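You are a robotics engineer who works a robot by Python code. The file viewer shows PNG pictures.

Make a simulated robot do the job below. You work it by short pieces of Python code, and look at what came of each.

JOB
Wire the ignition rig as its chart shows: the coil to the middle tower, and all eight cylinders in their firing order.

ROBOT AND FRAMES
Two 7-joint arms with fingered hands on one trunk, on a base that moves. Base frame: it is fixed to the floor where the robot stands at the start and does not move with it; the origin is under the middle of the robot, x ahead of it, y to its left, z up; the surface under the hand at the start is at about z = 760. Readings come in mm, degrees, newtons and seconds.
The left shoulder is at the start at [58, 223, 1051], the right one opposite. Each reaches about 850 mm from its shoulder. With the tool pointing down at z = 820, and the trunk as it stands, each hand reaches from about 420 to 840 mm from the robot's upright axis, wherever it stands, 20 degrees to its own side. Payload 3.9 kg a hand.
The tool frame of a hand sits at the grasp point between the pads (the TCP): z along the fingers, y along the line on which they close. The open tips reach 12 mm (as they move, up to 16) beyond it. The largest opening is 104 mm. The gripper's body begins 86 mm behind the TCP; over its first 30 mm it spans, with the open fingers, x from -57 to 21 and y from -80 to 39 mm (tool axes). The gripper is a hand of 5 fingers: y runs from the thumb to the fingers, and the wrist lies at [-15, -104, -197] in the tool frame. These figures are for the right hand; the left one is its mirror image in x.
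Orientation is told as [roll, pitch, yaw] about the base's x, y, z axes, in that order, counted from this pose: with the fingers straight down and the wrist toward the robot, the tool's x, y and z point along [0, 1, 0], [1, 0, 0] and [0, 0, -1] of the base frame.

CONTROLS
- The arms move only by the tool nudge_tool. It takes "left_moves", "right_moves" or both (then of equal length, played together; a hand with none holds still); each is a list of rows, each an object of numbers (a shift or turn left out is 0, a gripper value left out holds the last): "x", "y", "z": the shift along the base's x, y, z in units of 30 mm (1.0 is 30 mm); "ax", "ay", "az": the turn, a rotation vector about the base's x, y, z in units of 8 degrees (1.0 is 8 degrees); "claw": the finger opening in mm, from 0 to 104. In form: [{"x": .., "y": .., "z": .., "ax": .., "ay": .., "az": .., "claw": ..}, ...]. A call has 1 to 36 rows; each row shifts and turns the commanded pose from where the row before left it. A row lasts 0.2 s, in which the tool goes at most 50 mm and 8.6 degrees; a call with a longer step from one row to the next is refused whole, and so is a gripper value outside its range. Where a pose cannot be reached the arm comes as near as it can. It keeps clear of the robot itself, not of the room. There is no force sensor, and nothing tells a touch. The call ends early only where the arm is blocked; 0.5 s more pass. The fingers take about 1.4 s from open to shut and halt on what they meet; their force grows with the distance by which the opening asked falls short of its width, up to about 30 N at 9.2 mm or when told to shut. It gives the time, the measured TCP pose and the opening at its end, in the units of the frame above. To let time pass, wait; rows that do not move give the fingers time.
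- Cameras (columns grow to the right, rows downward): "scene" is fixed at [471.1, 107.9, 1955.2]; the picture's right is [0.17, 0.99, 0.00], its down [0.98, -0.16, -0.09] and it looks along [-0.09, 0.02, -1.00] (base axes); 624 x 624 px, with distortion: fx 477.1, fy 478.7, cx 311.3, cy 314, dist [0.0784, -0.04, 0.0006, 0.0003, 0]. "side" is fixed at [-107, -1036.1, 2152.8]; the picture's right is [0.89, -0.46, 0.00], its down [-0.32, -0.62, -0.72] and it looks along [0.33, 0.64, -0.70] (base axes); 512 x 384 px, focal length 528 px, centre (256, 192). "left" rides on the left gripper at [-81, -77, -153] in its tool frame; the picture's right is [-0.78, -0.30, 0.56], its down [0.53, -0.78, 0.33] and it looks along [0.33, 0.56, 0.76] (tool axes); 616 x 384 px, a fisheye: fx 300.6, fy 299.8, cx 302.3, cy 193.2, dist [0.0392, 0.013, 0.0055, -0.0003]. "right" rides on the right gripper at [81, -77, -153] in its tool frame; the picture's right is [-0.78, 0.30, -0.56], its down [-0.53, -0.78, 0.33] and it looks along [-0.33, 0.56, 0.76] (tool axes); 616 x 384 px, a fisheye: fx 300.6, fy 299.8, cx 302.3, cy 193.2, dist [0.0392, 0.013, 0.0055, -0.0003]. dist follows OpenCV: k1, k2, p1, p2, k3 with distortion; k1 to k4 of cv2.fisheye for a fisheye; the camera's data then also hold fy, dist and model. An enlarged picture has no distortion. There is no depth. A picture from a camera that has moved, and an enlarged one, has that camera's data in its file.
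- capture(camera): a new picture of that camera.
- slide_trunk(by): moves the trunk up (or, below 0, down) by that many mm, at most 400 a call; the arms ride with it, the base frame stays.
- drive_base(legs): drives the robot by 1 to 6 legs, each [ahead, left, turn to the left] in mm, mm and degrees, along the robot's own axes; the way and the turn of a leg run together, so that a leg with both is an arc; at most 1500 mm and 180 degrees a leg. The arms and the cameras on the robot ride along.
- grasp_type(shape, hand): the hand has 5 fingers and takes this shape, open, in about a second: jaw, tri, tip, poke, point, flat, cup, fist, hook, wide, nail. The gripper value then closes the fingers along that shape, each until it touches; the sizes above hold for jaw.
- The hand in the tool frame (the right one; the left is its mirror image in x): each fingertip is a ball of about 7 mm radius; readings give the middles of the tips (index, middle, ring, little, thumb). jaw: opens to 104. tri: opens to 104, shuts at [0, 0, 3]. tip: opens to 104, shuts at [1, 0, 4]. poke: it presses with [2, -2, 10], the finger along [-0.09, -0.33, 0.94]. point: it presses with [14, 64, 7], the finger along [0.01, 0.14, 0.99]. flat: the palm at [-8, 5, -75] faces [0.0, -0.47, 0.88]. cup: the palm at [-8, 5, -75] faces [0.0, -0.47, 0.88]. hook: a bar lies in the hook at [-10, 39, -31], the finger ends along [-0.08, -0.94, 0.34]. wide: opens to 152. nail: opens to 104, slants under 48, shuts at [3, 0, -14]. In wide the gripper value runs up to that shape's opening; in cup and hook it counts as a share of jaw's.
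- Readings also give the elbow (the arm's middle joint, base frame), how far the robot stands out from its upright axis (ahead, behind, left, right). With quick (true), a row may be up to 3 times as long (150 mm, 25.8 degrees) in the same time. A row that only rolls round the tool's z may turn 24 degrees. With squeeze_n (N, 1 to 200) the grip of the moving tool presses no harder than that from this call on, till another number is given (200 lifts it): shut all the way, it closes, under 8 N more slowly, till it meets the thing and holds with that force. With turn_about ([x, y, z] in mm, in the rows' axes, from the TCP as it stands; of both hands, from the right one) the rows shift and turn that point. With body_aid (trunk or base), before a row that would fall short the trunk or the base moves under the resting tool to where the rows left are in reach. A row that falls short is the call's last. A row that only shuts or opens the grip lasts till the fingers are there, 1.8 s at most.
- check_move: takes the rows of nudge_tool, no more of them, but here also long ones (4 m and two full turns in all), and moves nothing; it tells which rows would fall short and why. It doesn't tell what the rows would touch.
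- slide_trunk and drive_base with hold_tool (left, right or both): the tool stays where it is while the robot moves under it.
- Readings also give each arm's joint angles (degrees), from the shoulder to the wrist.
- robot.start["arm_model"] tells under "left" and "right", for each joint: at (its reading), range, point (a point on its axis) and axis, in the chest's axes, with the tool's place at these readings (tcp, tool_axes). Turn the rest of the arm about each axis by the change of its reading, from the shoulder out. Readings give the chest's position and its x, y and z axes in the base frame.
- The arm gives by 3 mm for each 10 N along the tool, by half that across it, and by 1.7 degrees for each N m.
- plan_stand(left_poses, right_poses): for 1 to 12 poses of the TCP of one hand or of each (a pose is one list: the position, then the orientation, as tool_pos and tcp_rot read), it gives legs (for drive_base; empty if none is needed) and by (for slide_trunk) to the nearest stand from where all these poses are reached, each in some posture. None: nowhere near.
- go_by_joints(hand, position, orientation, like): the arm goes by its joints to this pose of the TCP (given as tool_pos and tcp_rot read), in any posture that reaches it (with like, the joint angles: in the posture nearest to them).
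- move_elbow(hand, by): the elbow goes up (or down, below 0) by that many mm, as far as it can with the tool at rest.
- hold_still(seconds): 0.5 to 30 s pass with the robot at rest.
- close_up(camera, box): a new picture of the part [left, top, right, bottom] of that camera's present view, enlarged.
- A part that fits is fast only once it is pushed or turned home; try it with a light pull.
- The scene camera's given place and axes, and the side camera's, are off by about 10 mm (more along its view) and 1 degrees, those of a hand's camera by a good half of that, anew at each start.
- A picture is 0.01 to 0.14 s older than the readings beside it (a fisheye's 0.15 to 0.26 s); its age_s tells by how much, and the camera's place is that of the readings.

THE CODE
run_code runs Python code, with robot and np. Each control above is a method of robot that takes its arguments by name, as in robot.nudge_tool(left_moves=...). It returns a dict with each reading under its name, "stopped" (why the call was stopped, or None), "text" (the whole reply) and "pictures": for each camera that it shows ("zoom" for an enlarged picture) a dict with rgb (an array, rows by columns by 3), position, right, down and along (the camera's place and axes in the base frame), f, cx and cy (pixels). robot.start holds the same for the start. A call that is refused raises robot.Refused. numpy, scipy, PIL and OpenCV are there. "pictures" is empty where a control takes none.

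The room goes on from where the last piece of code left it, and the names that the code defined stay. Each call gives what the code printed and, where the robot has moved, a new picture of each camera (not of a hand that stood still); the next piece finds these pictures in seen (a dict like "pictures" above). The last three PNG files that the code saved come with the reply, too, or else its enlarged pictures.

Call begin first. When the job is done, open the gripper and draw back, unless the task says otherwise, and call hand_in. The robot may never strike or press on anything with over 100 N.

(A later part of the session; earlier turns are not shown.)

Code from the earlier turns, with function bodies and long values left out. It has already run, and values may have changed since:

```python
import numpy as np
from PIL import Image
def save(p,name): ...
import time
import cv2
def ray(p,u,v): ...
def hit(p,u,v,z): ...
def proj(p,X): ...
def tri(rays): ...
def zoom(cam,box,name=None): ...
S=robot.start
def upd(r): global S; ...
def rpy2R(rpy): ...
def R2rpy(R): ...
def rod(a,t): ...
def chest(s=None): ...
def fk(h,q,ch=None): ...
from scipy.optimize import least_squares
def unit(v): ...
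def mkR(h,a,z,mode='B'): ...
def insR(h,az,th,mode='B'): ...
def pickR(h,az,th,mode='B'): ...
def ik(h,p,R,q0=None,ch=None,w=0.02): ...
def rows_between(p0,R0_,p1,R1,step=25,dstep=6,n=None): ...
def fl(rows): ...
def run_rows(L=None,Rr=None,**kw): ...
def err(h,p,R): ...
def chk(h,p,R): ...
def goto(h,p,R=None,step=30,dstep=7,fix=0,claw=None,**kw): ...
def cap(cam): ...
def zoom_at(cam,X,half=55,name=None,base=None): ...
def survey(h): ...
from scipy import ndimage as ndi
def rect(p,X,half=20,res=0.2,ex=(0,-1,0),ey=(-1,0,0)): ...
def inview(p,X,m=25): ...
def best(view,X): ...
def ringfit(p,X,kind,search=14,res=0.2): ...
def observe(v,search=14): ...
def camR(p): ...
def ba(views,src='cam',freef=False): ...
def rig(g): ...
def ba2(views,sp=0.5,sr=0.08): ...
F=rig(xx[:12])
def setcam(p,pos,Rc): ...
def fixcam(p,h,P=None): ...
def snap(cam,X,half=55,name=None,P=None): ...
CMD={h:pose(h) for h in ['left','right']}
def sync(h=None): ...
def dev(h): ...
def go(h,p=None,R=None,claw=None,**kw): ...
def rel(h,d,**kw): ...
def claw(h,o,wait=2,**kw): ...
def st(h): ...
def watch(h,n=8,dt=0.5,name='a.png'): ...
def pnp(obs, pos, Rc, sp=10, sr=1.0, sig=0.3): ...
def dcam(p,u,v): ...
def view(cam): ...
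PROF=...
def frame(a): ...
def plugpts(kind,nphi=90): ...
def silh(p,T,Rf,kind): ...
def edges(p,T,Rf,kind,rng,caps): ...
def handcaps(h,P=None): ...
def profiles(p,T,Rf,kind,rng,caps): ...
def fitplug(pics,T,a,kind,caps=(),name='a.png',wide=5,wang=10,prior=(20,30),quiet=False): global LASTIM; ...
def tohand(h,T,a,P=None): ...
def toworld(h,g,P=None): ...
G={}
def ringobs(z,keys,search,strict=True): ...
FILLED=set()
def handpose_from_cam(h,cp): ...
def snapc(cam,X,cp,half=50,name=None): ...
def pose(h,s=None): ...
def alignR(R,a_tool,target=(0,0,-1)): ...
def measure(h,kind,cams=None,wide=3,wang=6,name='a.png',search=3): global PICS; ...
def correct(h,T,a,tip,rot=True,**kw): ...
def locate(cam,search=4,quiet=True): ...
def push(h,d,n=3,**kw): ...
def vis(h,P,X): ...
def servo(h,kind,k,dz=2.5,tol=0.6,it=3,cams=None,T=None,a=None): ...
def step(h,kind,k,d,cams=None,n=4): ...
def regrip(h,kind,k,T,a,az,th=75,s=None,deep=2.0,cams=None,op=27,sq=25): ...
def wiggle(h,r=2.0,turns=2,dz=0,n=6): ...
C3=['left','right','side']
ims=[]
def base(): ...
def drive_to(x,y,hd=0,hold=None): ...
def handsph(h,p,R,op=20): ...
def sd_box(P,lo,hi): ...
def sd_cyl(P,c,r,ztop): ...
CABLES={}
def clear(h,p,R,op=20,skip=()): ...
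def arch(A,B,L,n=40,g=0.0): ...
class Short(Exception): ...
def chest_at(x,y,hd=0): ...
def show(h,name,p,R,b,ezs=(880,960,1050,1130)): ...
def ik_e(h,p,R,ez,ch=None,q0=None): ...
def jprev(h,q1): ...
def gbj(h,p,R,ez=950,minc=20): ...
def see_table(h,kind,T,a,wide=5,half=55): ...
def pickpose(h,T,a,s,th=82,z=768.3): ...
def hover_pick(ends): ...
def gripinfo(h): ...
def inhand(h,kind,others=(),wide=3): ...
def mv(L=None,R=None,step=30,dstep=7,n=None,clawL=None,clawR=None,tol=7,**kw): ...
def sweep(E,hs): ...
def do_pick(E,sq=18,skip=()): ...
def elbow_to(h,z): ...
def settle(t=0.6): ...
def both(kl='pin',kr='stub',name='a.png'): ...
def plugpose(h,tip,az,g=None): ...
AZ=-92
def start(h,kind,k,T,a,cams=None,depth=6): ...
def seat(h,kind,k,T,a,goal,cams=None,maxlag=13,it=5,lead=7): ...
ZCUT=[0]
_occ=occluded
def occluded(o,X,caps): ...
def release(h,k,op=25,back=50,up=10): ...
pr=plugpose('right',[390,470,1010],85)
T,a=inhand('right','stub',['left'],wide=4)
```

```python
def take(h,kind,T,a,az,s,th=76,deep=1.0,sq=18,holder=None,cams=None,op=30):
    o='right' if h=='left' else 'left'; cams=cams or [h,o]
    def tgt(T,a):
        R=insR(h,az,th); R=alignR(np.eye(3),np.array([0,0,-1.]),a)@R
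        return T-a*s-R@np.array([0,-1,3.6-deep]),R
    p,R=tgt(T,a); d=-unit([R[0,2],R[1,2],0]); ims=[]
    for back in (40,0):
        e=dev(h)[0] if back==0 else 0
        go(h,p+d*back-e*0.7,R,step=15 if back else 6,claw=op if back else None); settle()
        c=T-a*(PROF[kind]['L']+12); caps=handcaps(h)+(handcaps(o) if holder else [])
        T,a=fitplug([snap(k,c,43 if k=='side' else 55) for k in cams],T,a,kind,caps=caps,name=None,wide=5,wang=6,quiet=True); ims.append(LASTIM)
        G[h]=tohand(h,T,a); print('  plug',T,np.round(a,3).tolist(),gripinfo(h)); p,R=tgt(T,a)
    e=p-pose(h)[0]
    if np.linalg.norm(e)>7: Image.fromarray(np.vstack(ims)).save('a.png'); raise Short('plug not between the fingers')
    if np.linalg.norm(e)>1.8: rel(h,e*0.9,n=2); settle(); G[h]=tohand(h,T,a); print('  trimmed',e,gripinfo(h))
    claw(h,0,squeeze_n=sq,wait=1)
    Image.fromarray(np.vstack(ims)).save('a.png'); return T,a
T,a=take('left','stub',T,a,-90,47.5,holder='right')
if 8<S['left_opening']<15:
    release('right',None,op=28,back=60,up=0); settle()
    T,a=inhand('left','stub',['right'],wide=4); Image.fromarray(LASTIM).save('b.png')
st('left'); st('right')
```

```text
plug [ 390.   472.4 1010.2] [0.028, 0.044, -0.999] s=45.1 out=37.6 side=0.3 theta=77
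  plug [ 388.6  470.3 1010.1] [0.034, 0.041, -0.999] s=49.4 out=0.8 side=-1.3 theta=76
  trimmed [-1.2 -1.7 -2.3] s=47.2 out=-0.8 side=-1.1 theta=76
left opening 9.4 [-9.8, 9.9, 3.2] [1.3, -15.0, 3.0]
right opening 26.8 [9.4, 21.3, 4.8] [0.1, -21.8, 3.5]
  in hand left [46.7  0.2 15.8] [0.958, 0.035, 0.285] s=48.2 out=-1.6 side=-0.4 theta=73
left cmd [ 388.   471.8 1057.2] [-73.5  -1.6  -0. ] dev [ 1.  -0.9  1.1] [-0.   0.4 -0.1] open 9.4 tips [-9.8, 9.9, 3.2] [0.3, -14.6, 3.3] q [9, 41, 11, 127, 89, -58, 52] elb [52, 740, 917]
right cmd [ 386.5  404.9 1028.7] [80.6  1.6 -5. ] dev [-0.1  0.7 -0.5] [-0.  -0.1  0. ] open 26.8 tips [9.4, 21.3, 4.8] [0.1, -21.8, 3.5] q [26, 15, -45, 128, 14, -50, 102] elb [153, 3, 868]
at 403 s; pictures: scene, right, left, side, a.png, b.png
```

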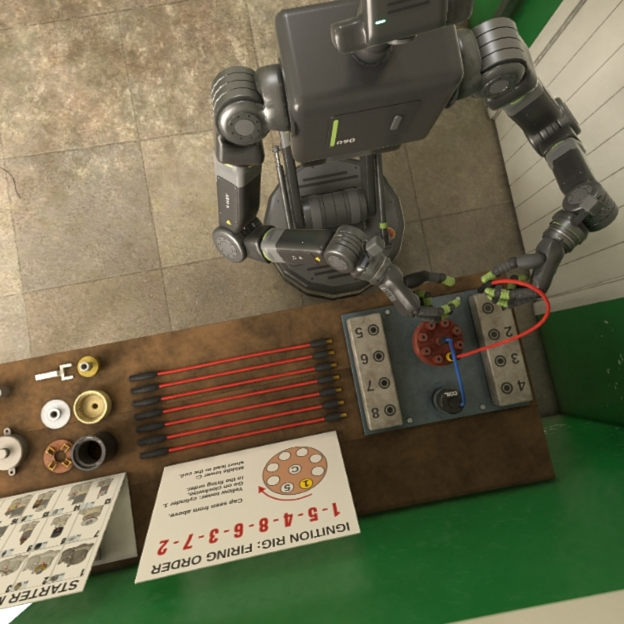

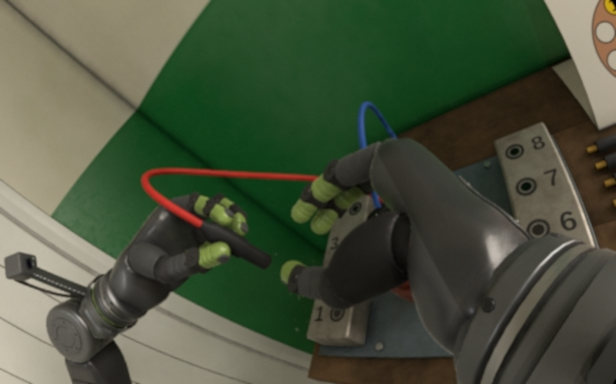

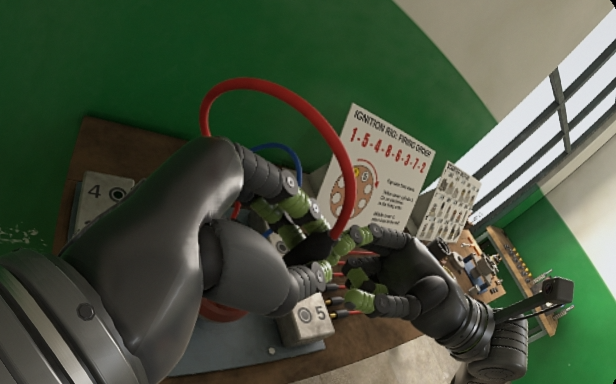

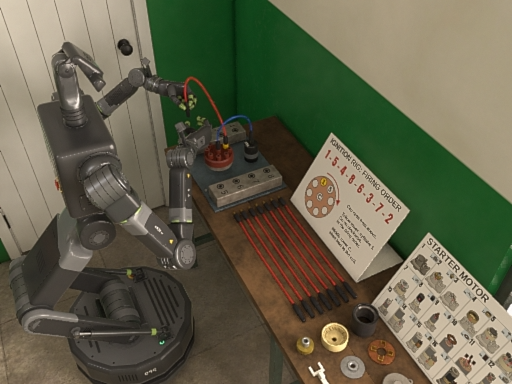

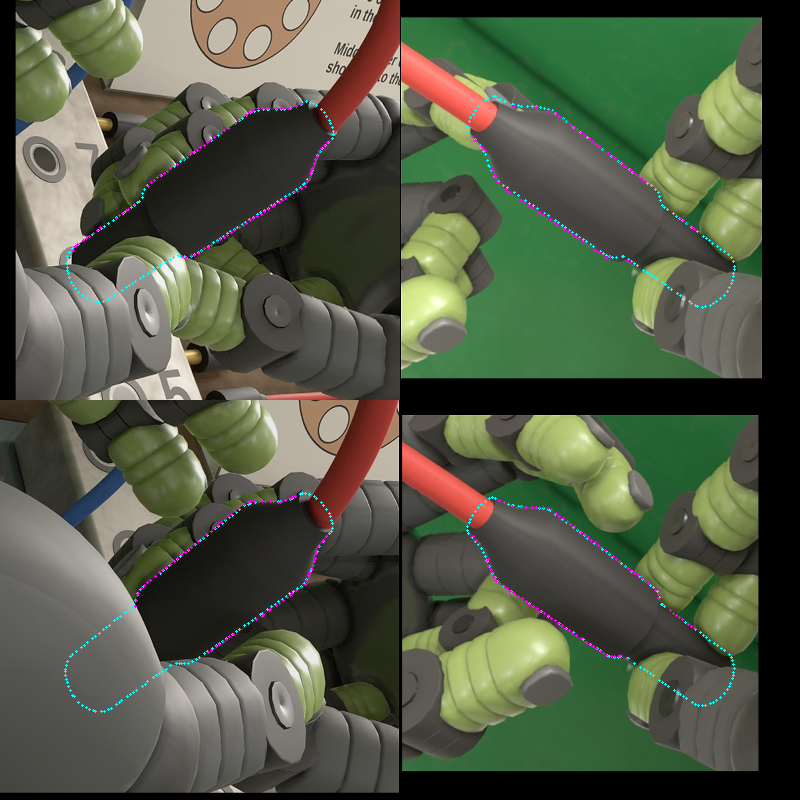

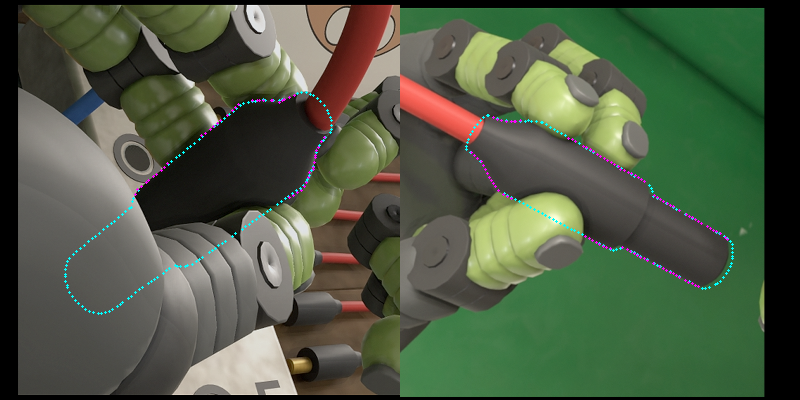

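```python
obsR=(np.array([385,390,950.]),insR('right',85,58)); print(vis('right',obsR,F['w1']),vis('right',obsR,F['w1']+[0,0,60]),clear('right',*obsR))
AZ=-88
print(clear('left',*plugpose('left',F['w1']-[0,0,28],AZ)))
go('left',*plugpose('left',F['w1']+[0,0,130],AZ),step=15)
mv(L=plugpose('left',F['w1']+[0,0,40],AZ),R=obsR,step=15)
go('left',*plugpose('left',F['w1']+[0,0,10],AZ),step=8); settle(); st('left')
ZCUT[0]=F['w1'][2]+0.5
T,a=measure('left','stub',C3,wide=4,wang=6,name='a.png'); print(T-F['w1']); save(PICS[1],'c.png')
```

```text
(array([233.6, 270.8]), 46, 404) (array([207.4, 247.4]), 75, 363) [('cabb', 63.9), ('t6', 67.4), ('C', 67.7), ('t3', 75.8)]
[('headL', 2.2), ('table', 42.1), ('cap', 77.6), ('t7', 82.6)]
left cmd [420.2 555.2 874.6] [-73.4   2.    2. ] dev [-0.8  0.5  1.2] [-0.1 -0.1 -0.1] open 9.3 tips [-10.3, 9.4, 4.6] [0.0, -13.9, 3.2] q [0, 32, 14, 98, 99, -63, 12] elb [16, 692, 880]
tip [417.1 548.9 828.8] axis [-0.021, -0.139, -0.99] n [(57, 73), (112, 115), (94, 107)] med 0.13 inl 0.82
  in hand [44.  -1.1 18.5] [0.911, 0.005, 0.412] hand-cmd [-0.6 -0.9  1.5]
[-1.7 -4.4 13.4]
at 411 s; pictures: scene, right, left, side, a.png, c.png
```

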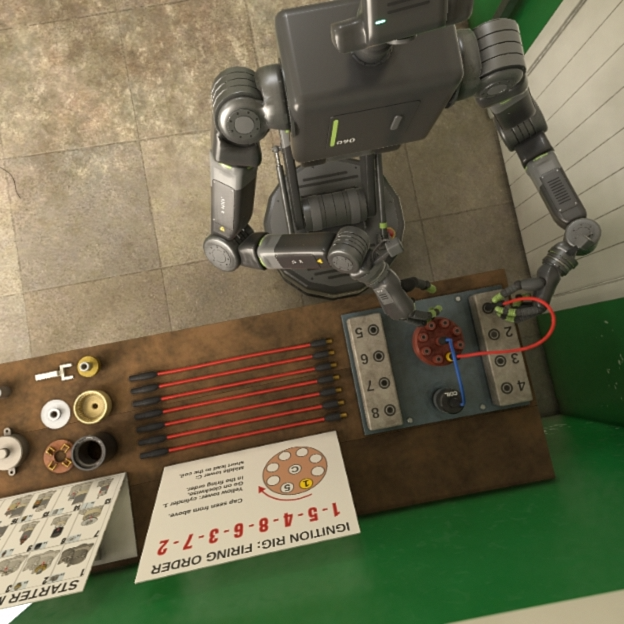

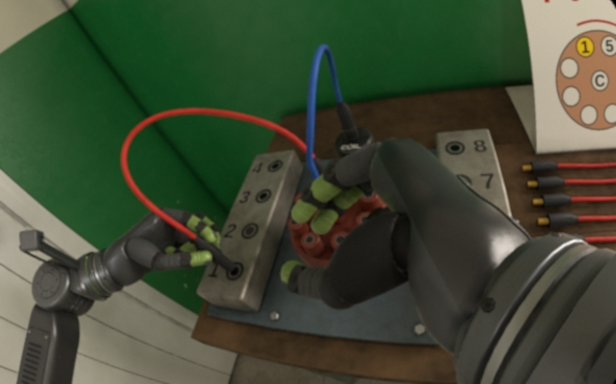

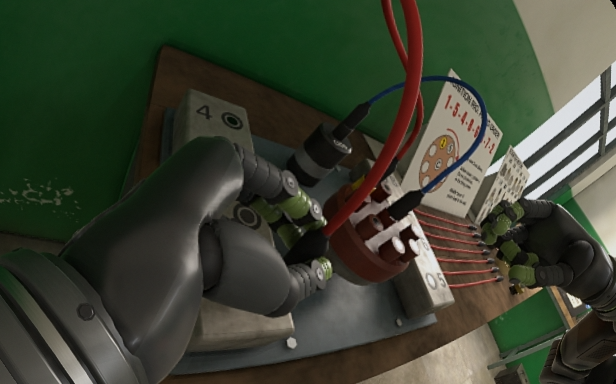

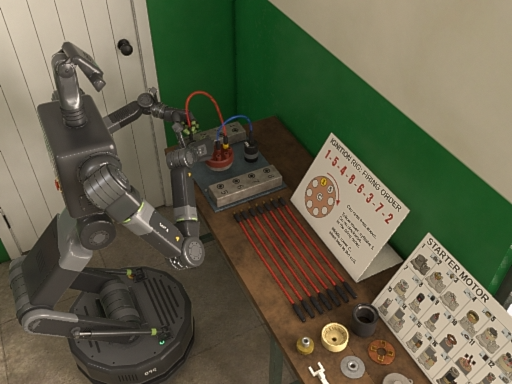

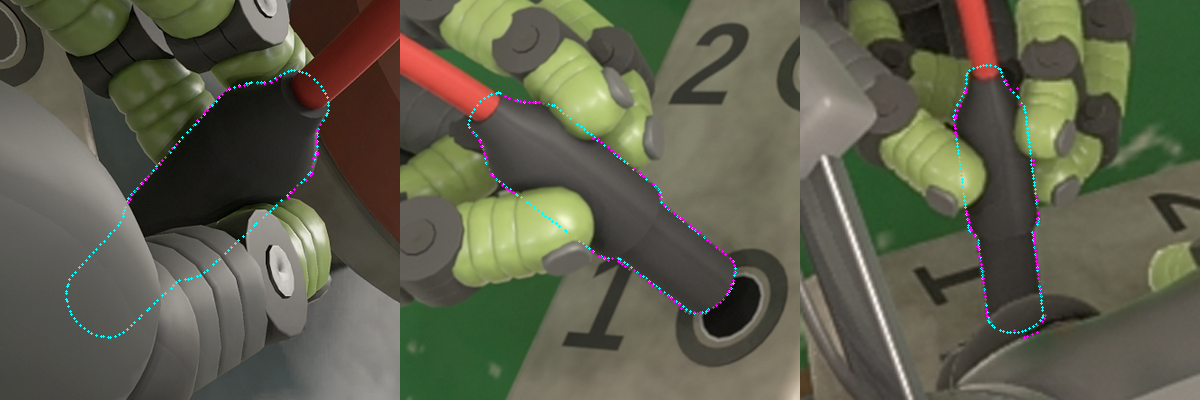

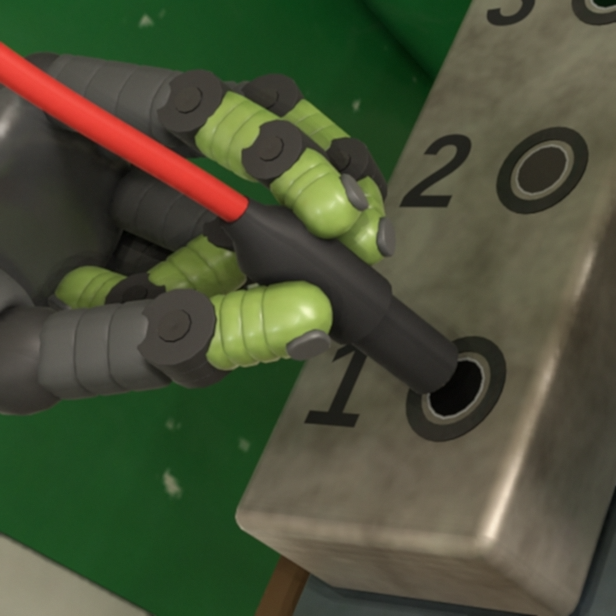

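```python
T,a=start('left','stub','w1',T,a,C3)
ims=[]
for i in range(2):
    T,a=step('left','stub','w1',7,C3); ims.append(LASTIM); print(gripinfo('left'))
Image.fromarray(np.vstack(ims)).save('b.png'); st('left')
```

```text
==> err [-1.65, -4.42, 13.42] tilt 8.1
tip [417.3 545.7 818.7] axis [-0.036, -0.184, -0.982] n [(62, 72), (113, 114), (75, 109)] med 0.1 inl 0.77
  in hand [40.3 -2.4 24.6] [0.82, -0.034, 0.571] hand-cmd [-0.9 -1.5  0.9]
==> err [-1.47, -7.59, 3.34] tilt 10.8
tip [421.6 549.8 820.7] axis [0.051, -0.057, -0.997] n [(65, 72), (109, 113), (92, 135)] med 0.11 inl 0.8
  in hand [38.4  0.  26.7] [0.786, 0.017, 0.618] hand-cmd [-0.6 -2.4  2.4]
==> err [2.78, -3.49, 5.31] tilt 4.4
tip [416.7 555.5 818.4] axis [-0.039, 0.019, -0.999] n [(65, 72), (113, 115), (109, 130)] med 0.15 inl 0.76
  in hand [38.7 -1.9 26.3] [0.796, -0.028, 0.604] hand-cmd [-0.9 -1.1  2.3]
==> err [-2.06, 2.17, 3.05] tilt 2.5
Traceback (most recent call last):
  File "code73", line 2, in <module>
    T,a=start('left','stub','w1',T,a,C3)
        ~~~~~^^^^^^^^^^^^^^^^^^^^^^^^^^^
  File "code69", line 4, in start
    if np.hypot(*e[:2])>1.4: raise Short('not aligned')
                             ^^^^^^^^^^^^^^^^^^^^^^^^^^
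Short: not aligned
at 423 s; pictures: scene, left, side, a.png
```

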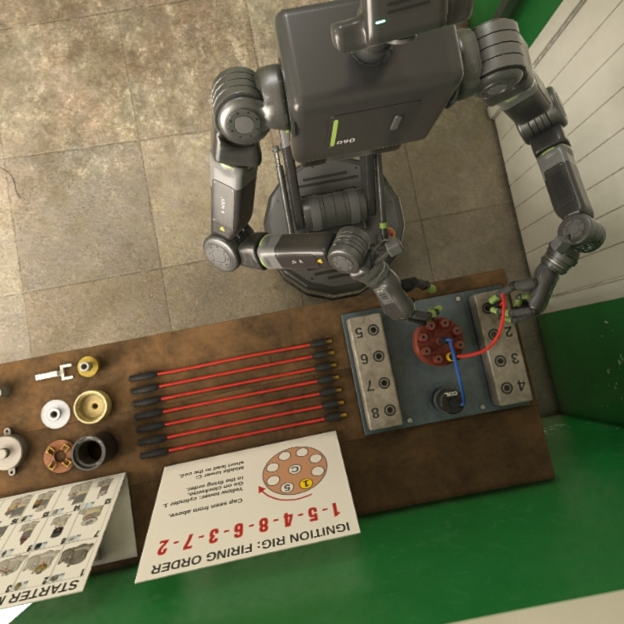

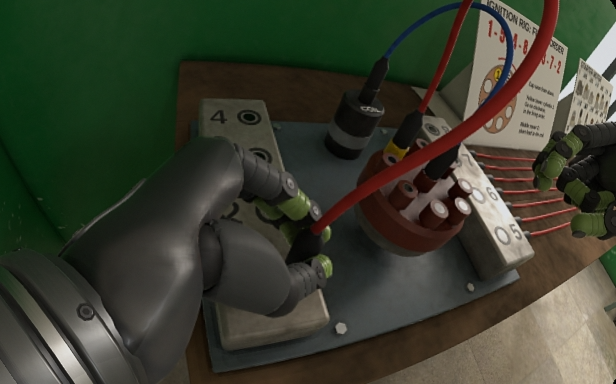

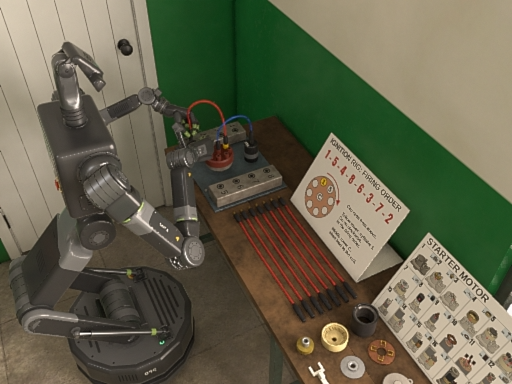

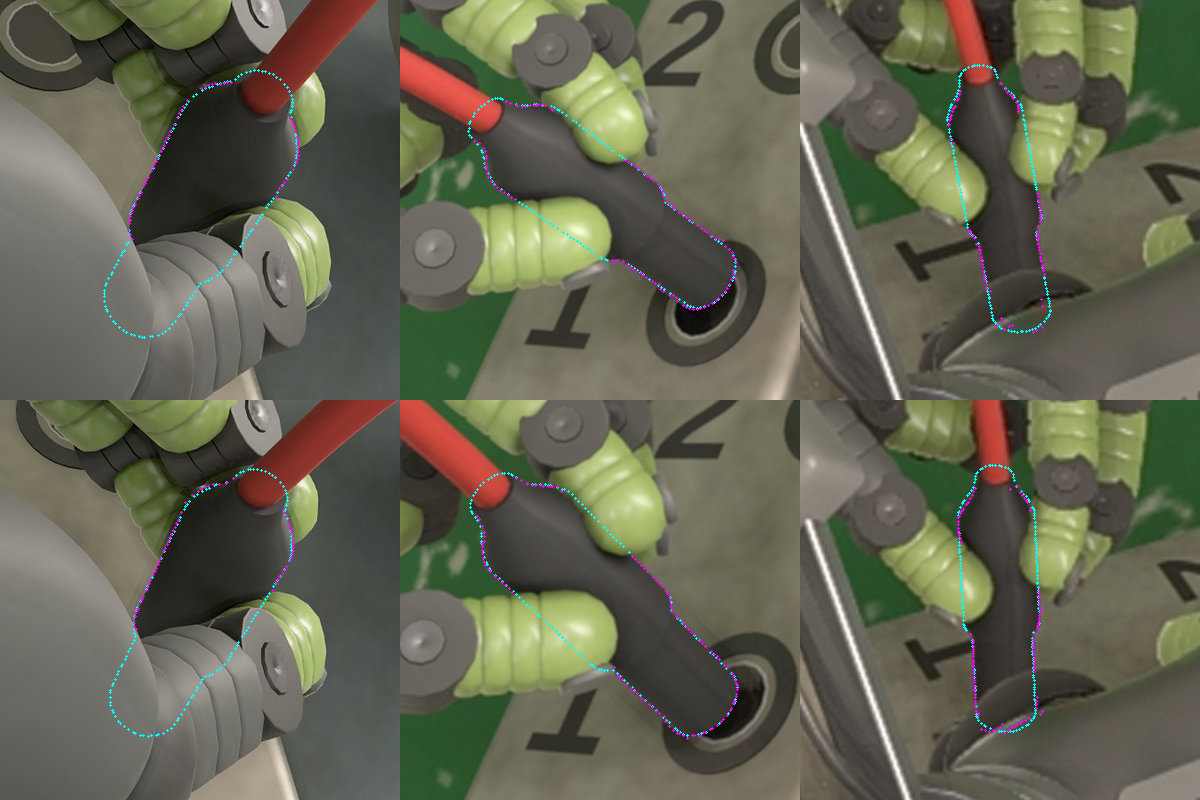

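```python
for i in range(4):
    settle(0.5); T,a=measure('left','stub',C3,wide=4,wang=6,name=None); e=T-F['w1']; print('==>',e,gripinfo('left'),S['left_fingertips'][4])
    if np.hypot(*e[:2])<1.0: break
    push('left',[-0.8*e[0],-0.8*e[1],2.0-e[2]],n=1)
Image.fromarray(LASTIM).save('a.png')
if np.hypot(*e[:2])<1.5:
    push('left',[-e[0]*.6,-e[1]*.6,-1],n=1)
    T,a=step('left','stub','w1',e[2]+6,C3,n=3); Image.fromarray(LASTIM).save('b.png')
```

```text
tip [416.7 555.4 818.5] axis [-0.04, 0.019, -0.999] n [(63, 70), (108, 114), (105, 128)] med 0.13 inl 0.79
  in hand [38.6 -1.9 26.2] [0.796, -0.029, 0.604] hand-cmd [-0.9 -1.1  2.3]
==> [-2.1  2.1  3.2] s=44.4 out=-5.4 side=0.3 theta=53 [-1.5, -11.5, 2.2]
tip [419.  553.3 817. ] axis [-0.042, 0.019, -0.999] n [(65, 71), (108, 113), (95, 128)] med 0.1 inl 0.8
  in hand [38.6 -2.1 26.1] [0.796, -0.032, 0.605] hand-cmd [-0.2 -1.7  1.9]
==> [ 0.2 -0.   1.7] s=44.4 out=-5.5 side=0.4 theta=53 [-1.5, -11.5, 2.2]
tip [418.9 553.  806.4] axis [-0.047, 0.003, -0.999] n [(54, 72), (70, 75), (48, 86)] med 0.09 inl 0.78
  in hand [40.  -1.6 27.3] [0.786, -0.023, 0.618] hand-cmd [ 0.  -2.   1.8]
>>> err [ 0.1 -0.3 -8.9] lag [ 1.2 -1.6 -0.2] open 10.0
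at 427 s; pictures: scene, left, side, a.png, b.png
```

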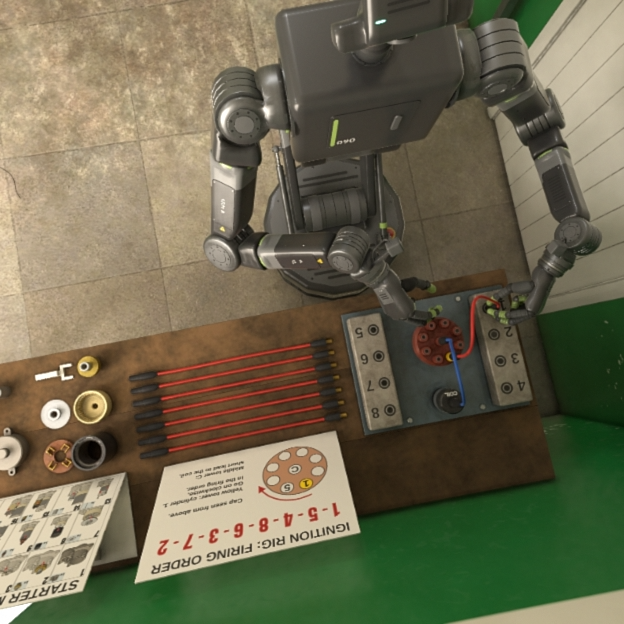

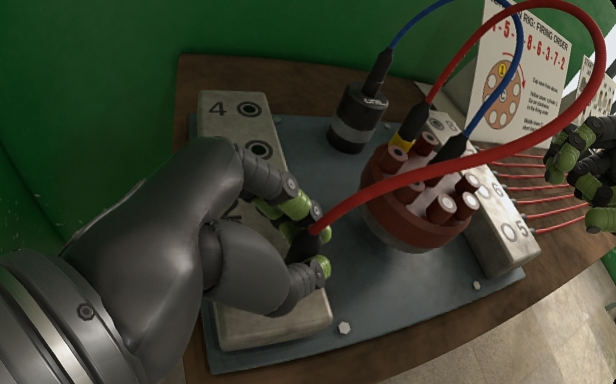

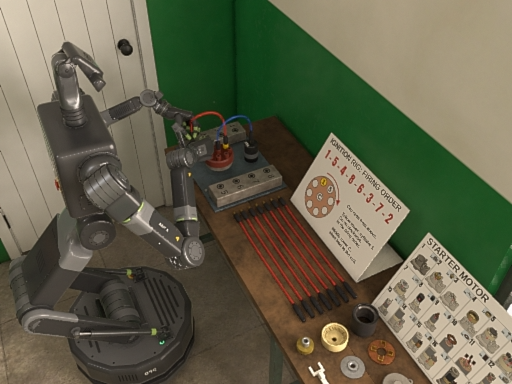

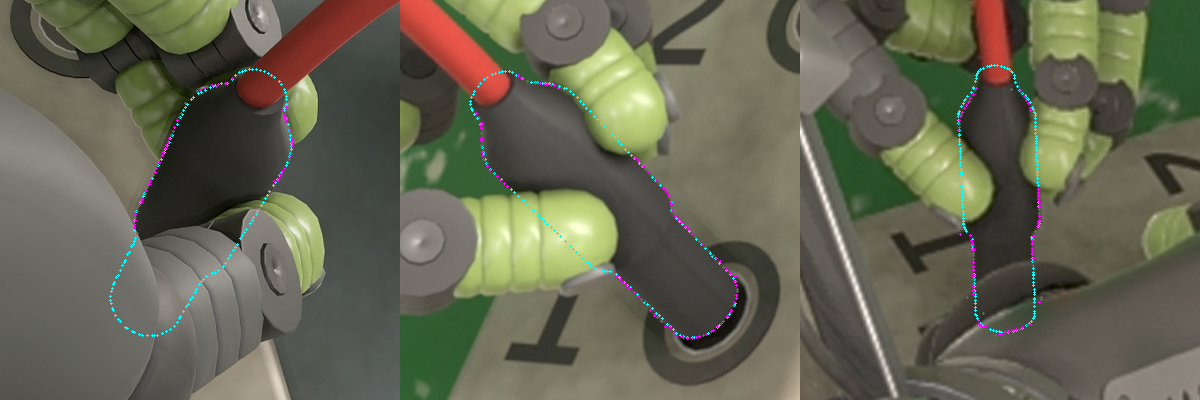

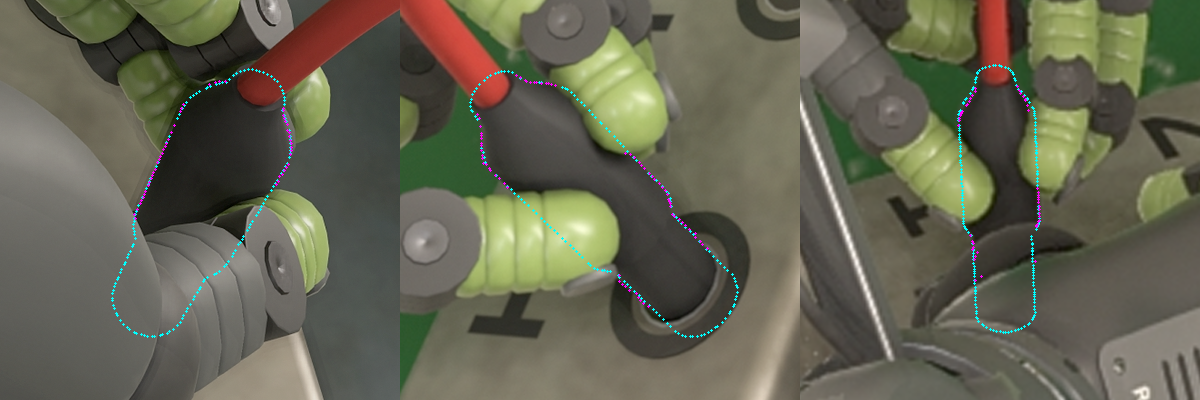

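```python
T,a=step('left','stub','w1',6,C3); T,a=step('left','stub','w1',5,C3); Image.fromarray(LASTIM).save('a.png')
T,a=regrip('left','stub','w1',T,a,-88,th=70,s=47,deep=1.0,cams=C3,sq=22); print(gripinfo('left'))
T,a=seat('left','stub','w1',T,a,27.8,C3,it=3); st('left')
```

```text
tip [419.1 553.5 805.2] axis [-0.034, 0.027, -0.999] n [(58, 71), (70, 73), (50, 84)] med 0.16 inl 0.7
  in hand [38.7 -1.9 25.1] [0.801, -0.021, 0.598] hand-cmd [-0.  -2.2  4.2]
>>> err [  0.3   0.2 -10.1] lag [-0.7 -2.8  4.4] open 9.8
tip [419.  553.8 803.5] axis [-0.044, 0.027, -0.999] n [(57, 72), (68, 69), (52, 77)] med 0.16 inl 0.75
  in hand [38.8 -2.4 25. ] [0.802, -0.035, 0.596] hand-cmd [ 0.2 -2.1  7.5]
>>> err [  0.2   0.4 -11.9] lag [-0.2 -2.5  8.1] open 10.1
left opening 28.3 [-7.6, 20.2, 4.5] [0.5, -22.5, 2.3]
left opening 12.0 [-7.7, 13.1, 3.9] [0.6, -13.2, 2.7]
tip [419.3 553.5 804.1] axis [0.001, 0.027, -1.0] n [(66, 73), (82, 85), (74, 97)] med 0.1 inl 0.8
  in hand [45.4 -0.8 18.5] [0.949, 0.001, 0.316] hand-cmd [ 0.2 -1.9  1.8]
>>> err [  0.5   0.2 -11.2] lag [ 0.2 -1.4  2.4]
s=47.8 out=-0.2 side=0.2 theta=72
tip [419.2 553.7 796.1] axis [-0.006, 0.002, -1.0] n [(61, 65), (72, 78), (60, 82)] med 0.11 inl 0.82
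  in hand [44.4 -1.5 19.4] [0.942, -0.012, 0.336] hand-cmd [ 0.4 -1.6  7.1]
>>> depth 19.3 xy [0.4 0.3] lag [-0.3 -0.3  7.2] open 11.9 s=47.1 out=-0.0 side=0.1 theta=70
tip [419.5 553.4 788.5] axis [0.003, -0.008, -1.0] n [(58, 65), (70, 74), (51, 78)] med 0.1 inl 0.8
  in hand [43.7 -1.7 19.8] [0.937, -0.008, 0.35] hand-cmd [ 1.  -1.5  9.9]
>>> depth 26.9 xy [0.7 0.1] lag [ 0.9 -0.6  9.1] open 12.5 s=46.6 out=-0.1 side=-0.3 theta=70
tip [419.4 553.5 787.4] axis [-0.007, 0.005, -1.0] n [(52, 56), (48, 49), (28, 56)] med 0.09 inl 0.84
  in hand [43.3 -1.8 19.7] [0.938, -0.025, 0.345] hand-cmd [ 0.5 -1.5 11.7]
>>> depth 28.0 xy [0.6 0.1] lag [ 0.7 -1.7 11.9] open 11.7 s=46.3 out=0.2 side=0.3 theta=70
tip [419.4 553.4 787.3] axis [-0.006, 0.001, -1.0] n [(49, 51), (48, 48), (30, 58)] med 0.11 inl 0.83
  in hand [44.6 -1.1 20.3] [0.938, -0.008, 0.347] hand-cmd [ 0.7 -1.3  2.1]
>>> rest depth 28.1 xy [0.7 0.1] s=47.6 out=0.2 side=0.3 theta=70
left cmd [419.7 558.3 834.1] [-70.   0.   2.] dev [ 0.3 -1.1  2.8] [ 0.3 -0.1 -0.2] open 11.6 tips [-8.2, 12.4, 4.2] [-0.5, -12.3, 2.8] q [0, 30, 12, 94, 98, -62, 4] elb [15, 687, 875]
at 452 s; pictures: scene, left, side, a.png, b.png
```

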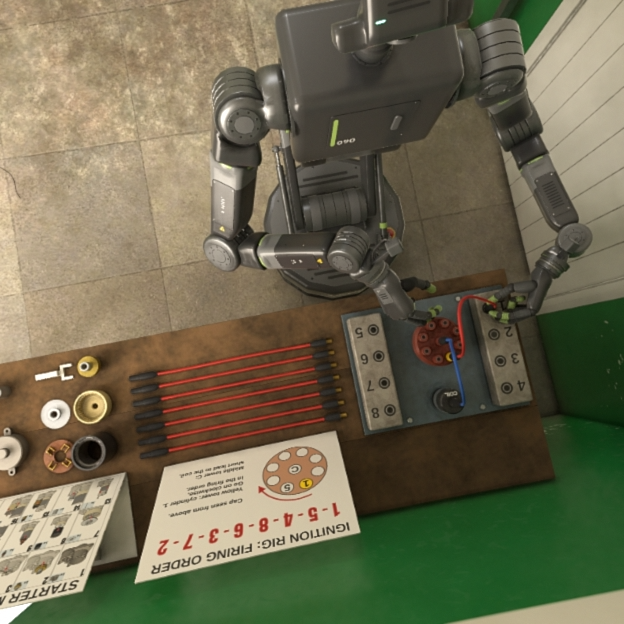

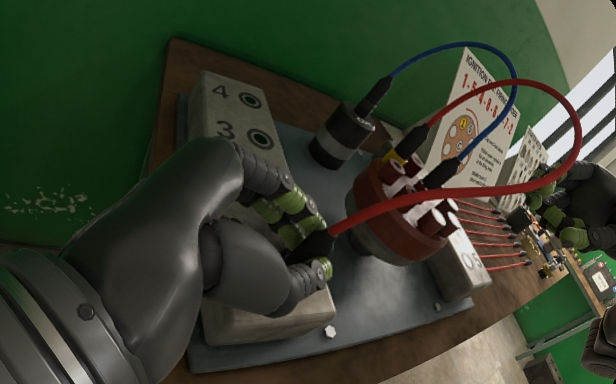

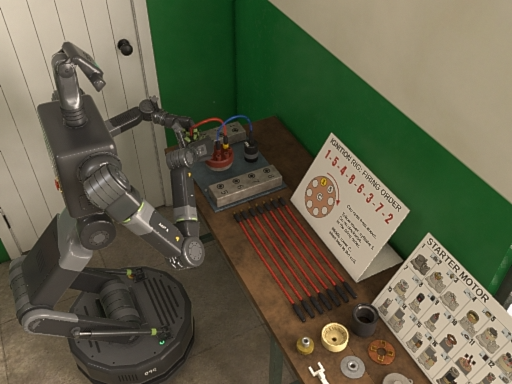

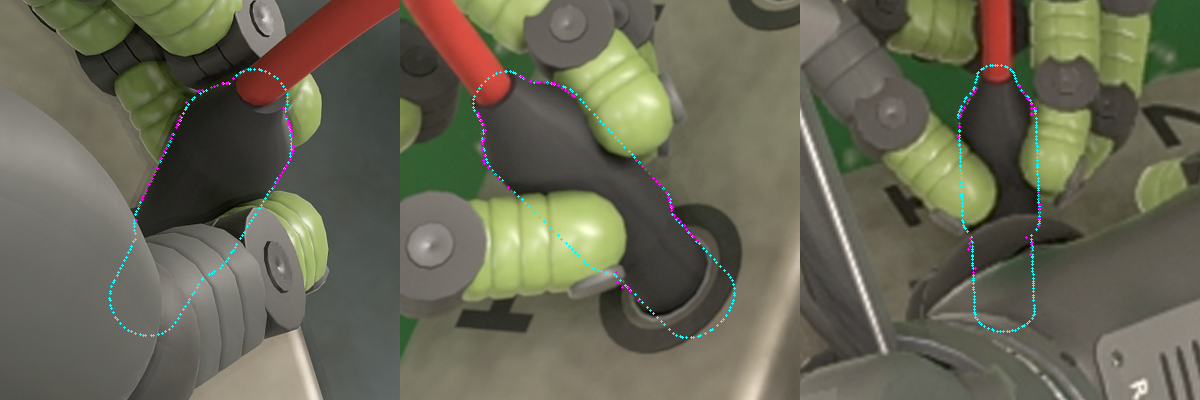

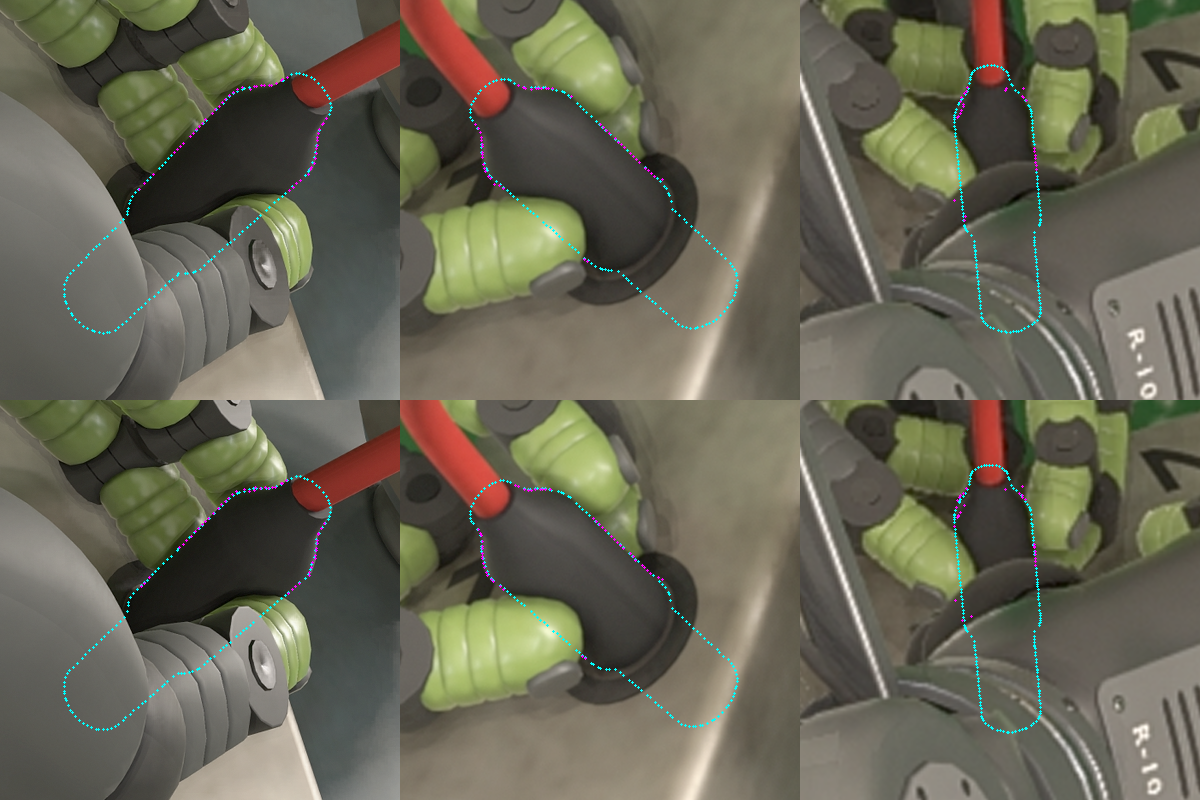

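```python
push('left',[0,0,-10],n=4); wiggle('left',2.5,2); settle()
T,a=measure('left','stub',C3,wide=3,wang=4,name='b.png'); print(T-F['w1'],dev('left')[0])
push('left',[0,0,11],n=4)
release('left','w1',op=27,back=60,up=15)
mv(L=([430,660,930],insR('left',-90,65)),R=([385,280,960],insR('right',85,58)),step=15); settle(1.0)
z1=snap('scene',[470,470,950],75); z2=snap('side',[480,460,930],60); Image.fromarray(np.hstack([z1['rgb'],cv2.resize(z2['rgb'],(832,624))])).save('a.png')
```

```text
tip [419.3 553.3 787.1] axis [-0.007, 0.008, -1.0] n [(49, 52), (47, 47), (28, 57)] med 0.1 inl 0.78
  in hand [43.5 -1.5 20.2] [0.939, -0.024, 0.343] hand-cmd [ 0.2 -1.3 10.9]
[  0.5  -0.  -28.3] [-0.6 -1.2  9.5]
left opening 28.1 [-8.9, 19.8, 4.1] [-0.3, -22.6, 3.0]
at 465 s; pictures: scene, right, left, side, b.png, a.png
```

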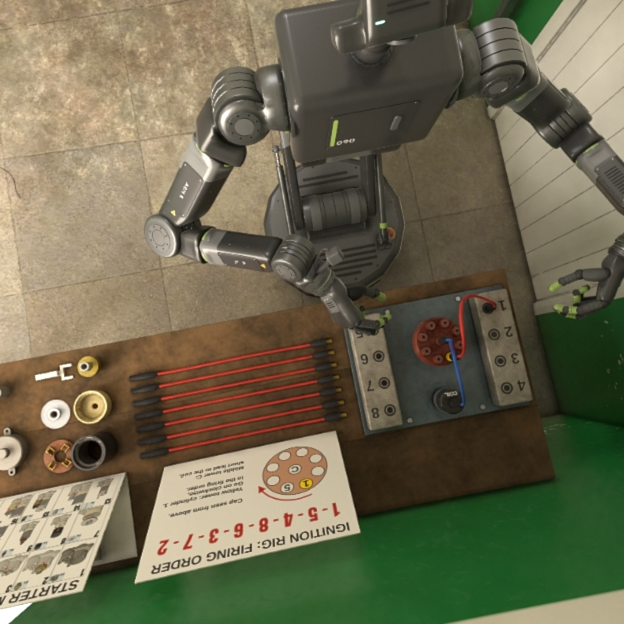

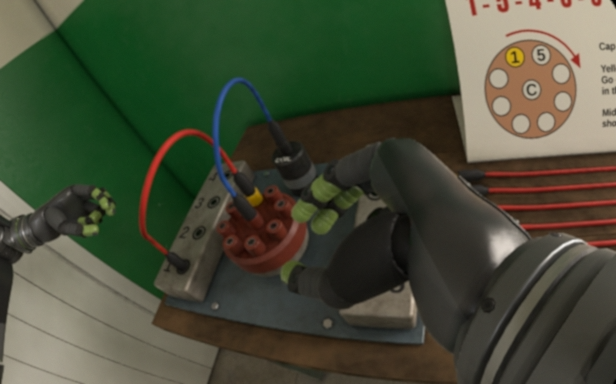

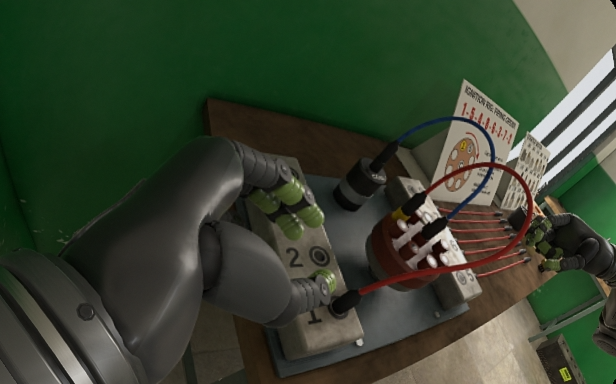

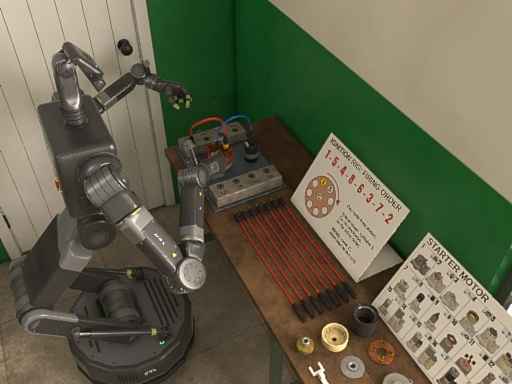

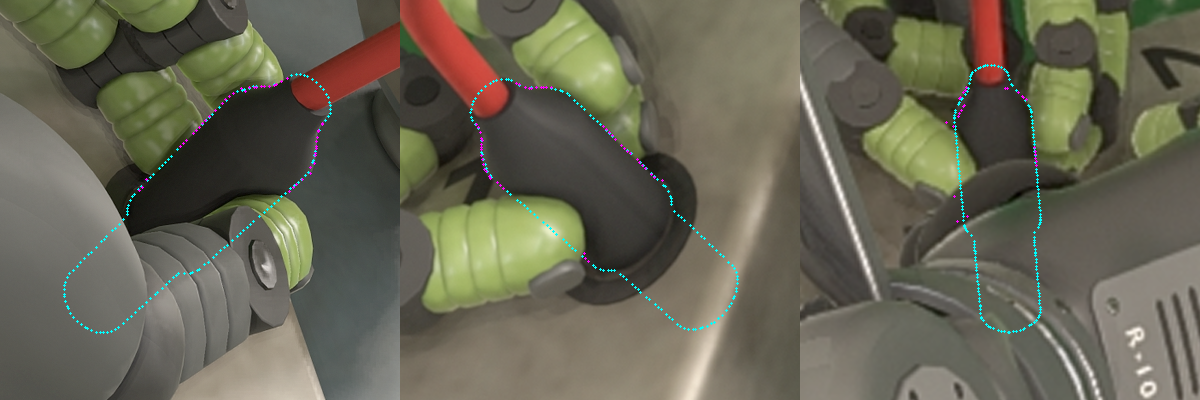

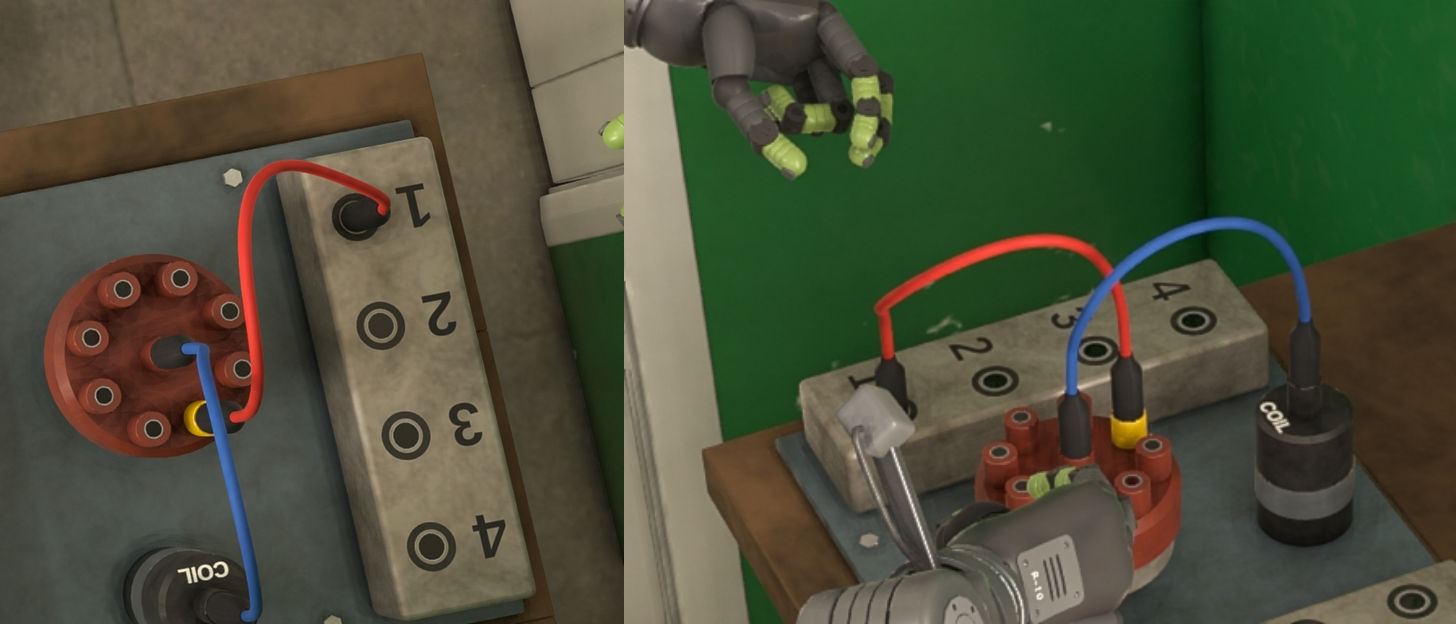

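```python
import matplotlib
```

```text
Traceback (most recent call last):
  File "code77", line 2, in <module>
    import matplotlib
ModuleNotFoundError: No module named 'matplotlib'
at 465 s; pictures: none, as the robot has not moved
```

```python
def redmask(im):
    im=np.asarray(im).astype(float); R_,G_,B_=im[...,0],im[...,1],im[...,2]
    return (R_>70)&(G_<0.40*R_+4)&(B_<0.42*R_+4)&(abs(G_-B_)<0.08*R_+4)
def cable_views(c=(490,410,960)):
    return [snap('scene',c,100),snap('side',c,80),view('left'),view('right')]
def fit_cable(A,B,views,init=None,L=380,n=24,name='a.png',tries=((0,0),(50,0),(-50,0),(90,-30),(-90,-30))):
    A,B=np.array(A,float),np.array(B,float); DT=[]
    for p in views:
        m=redmask(p['rgb']); DT.append(ndi.gaussian_filter(ndi.distance_transform_edt(~m)-np.minimum(ndi.distance_transform_edt(m),6),1.0))
    ds=L/n; best=None
    def pts(x): return np.vstack([A,x.reshape(-1,3),B])
    def res(x,sc):
        P=pts(x); d=np.diff(P,axis=0); out=[(np.linalg.norm(d,axis=1)-ds)*1.0]
        dd=np.vstack([[0,0,ds],d,[0,0,-ds]]); out.append(np.diff(dd,axis=0).ravel()*0.25); out.append(np.diff(dd,2,axis=0).ravel()*0.5)
        for p,D in zip(views,DT):
            uv=proj(p,P); mm=np.linalg.norm(P-p['position'],axis=1)/p['f']; v=(ndi.map_coordinates(D,[uv[:,1],uv[:,0]],order=1,mode='nearest'))*mm+3
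            H,W=D.shape; ins=(uv[:,0]>0)&(uv[:,0]<W)&(uv[:,1]>0)&(uv[:,1]<H)
            out.append(np.where(ins,sc*np.tanh(np.maximum(v,0)/sc),sc*0.5)*0.7)
        return np.concatenate(out)
    base_=arch(A,B,L,n); nrm=unit(np.cross(B-A,[0,0,1])); w=np.sin(np.linspace(0,np.pi,n+1))[:,None]**2
    inits=[init] if init is not None else [base_+w*(nrm*o+np.array([0,0,dz])) for o,dz in tries]
    for P0 in inits:
        x=np.array(P0)[1:-1].ravel()
        for sc in (40,10): s=least_squares(res,x,args=(sc,),max_nfev=25,diff_step=1e-3); x=s.x
        if best is None or s.cost<best.cost: best=s
    P=pts(best.x); ims=[]
    for p in views:
        im=np.asarray(p['rgb']).copy()
        for q in proj(p,P): cv2.circle(im,(int(q[0]),int(q[1])),2,(0,255,255),-1)
        ims.append(cv2.resize(im,(int(im.shape[1]*384/im.shape[0]),384)))
    r1,r2=np.hstack(ims[:2]),np.hstack(ims[2:]); W=max(r1.shape[1],r2.shape[1])
    Image.fromarray(np.vstack([np.pad(r,((0,0),(0,W-r.shape[1]),(0,0))) for r in (r1,r2)])).save(name)
    print(np.round(P[::3]).astype(int).tolist(),round(best.cost)); return P
def dense(P): t=np.linspace(0,len(P)-1,5*len(P)); return np.stack([np.interp(t,np.arange(len(P)),P[:,i]) for i in range(3)],1)
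RAW={}
def track(c,init=None,views=None):
    RAW[c]=fit_cable(F['t%d'%c]+[0,0,40],F['w%d'%c]+[0,0,41],views or cable_views(),init); CABLES[c]=dense(RAW[c])
t0=time.time(); track(1); print(time.time()-t0)
```

```text
[[514, 430, 910], [508, 425, 959], [486, 418, 1000], [444, 417, 1015], [406, 435, 996], [393, 465, 964], [401, 499, 933], [412, 532, 899], [419, 553, 856]] 104
11.932097911834717
at 465 s; pictures: a.png
```

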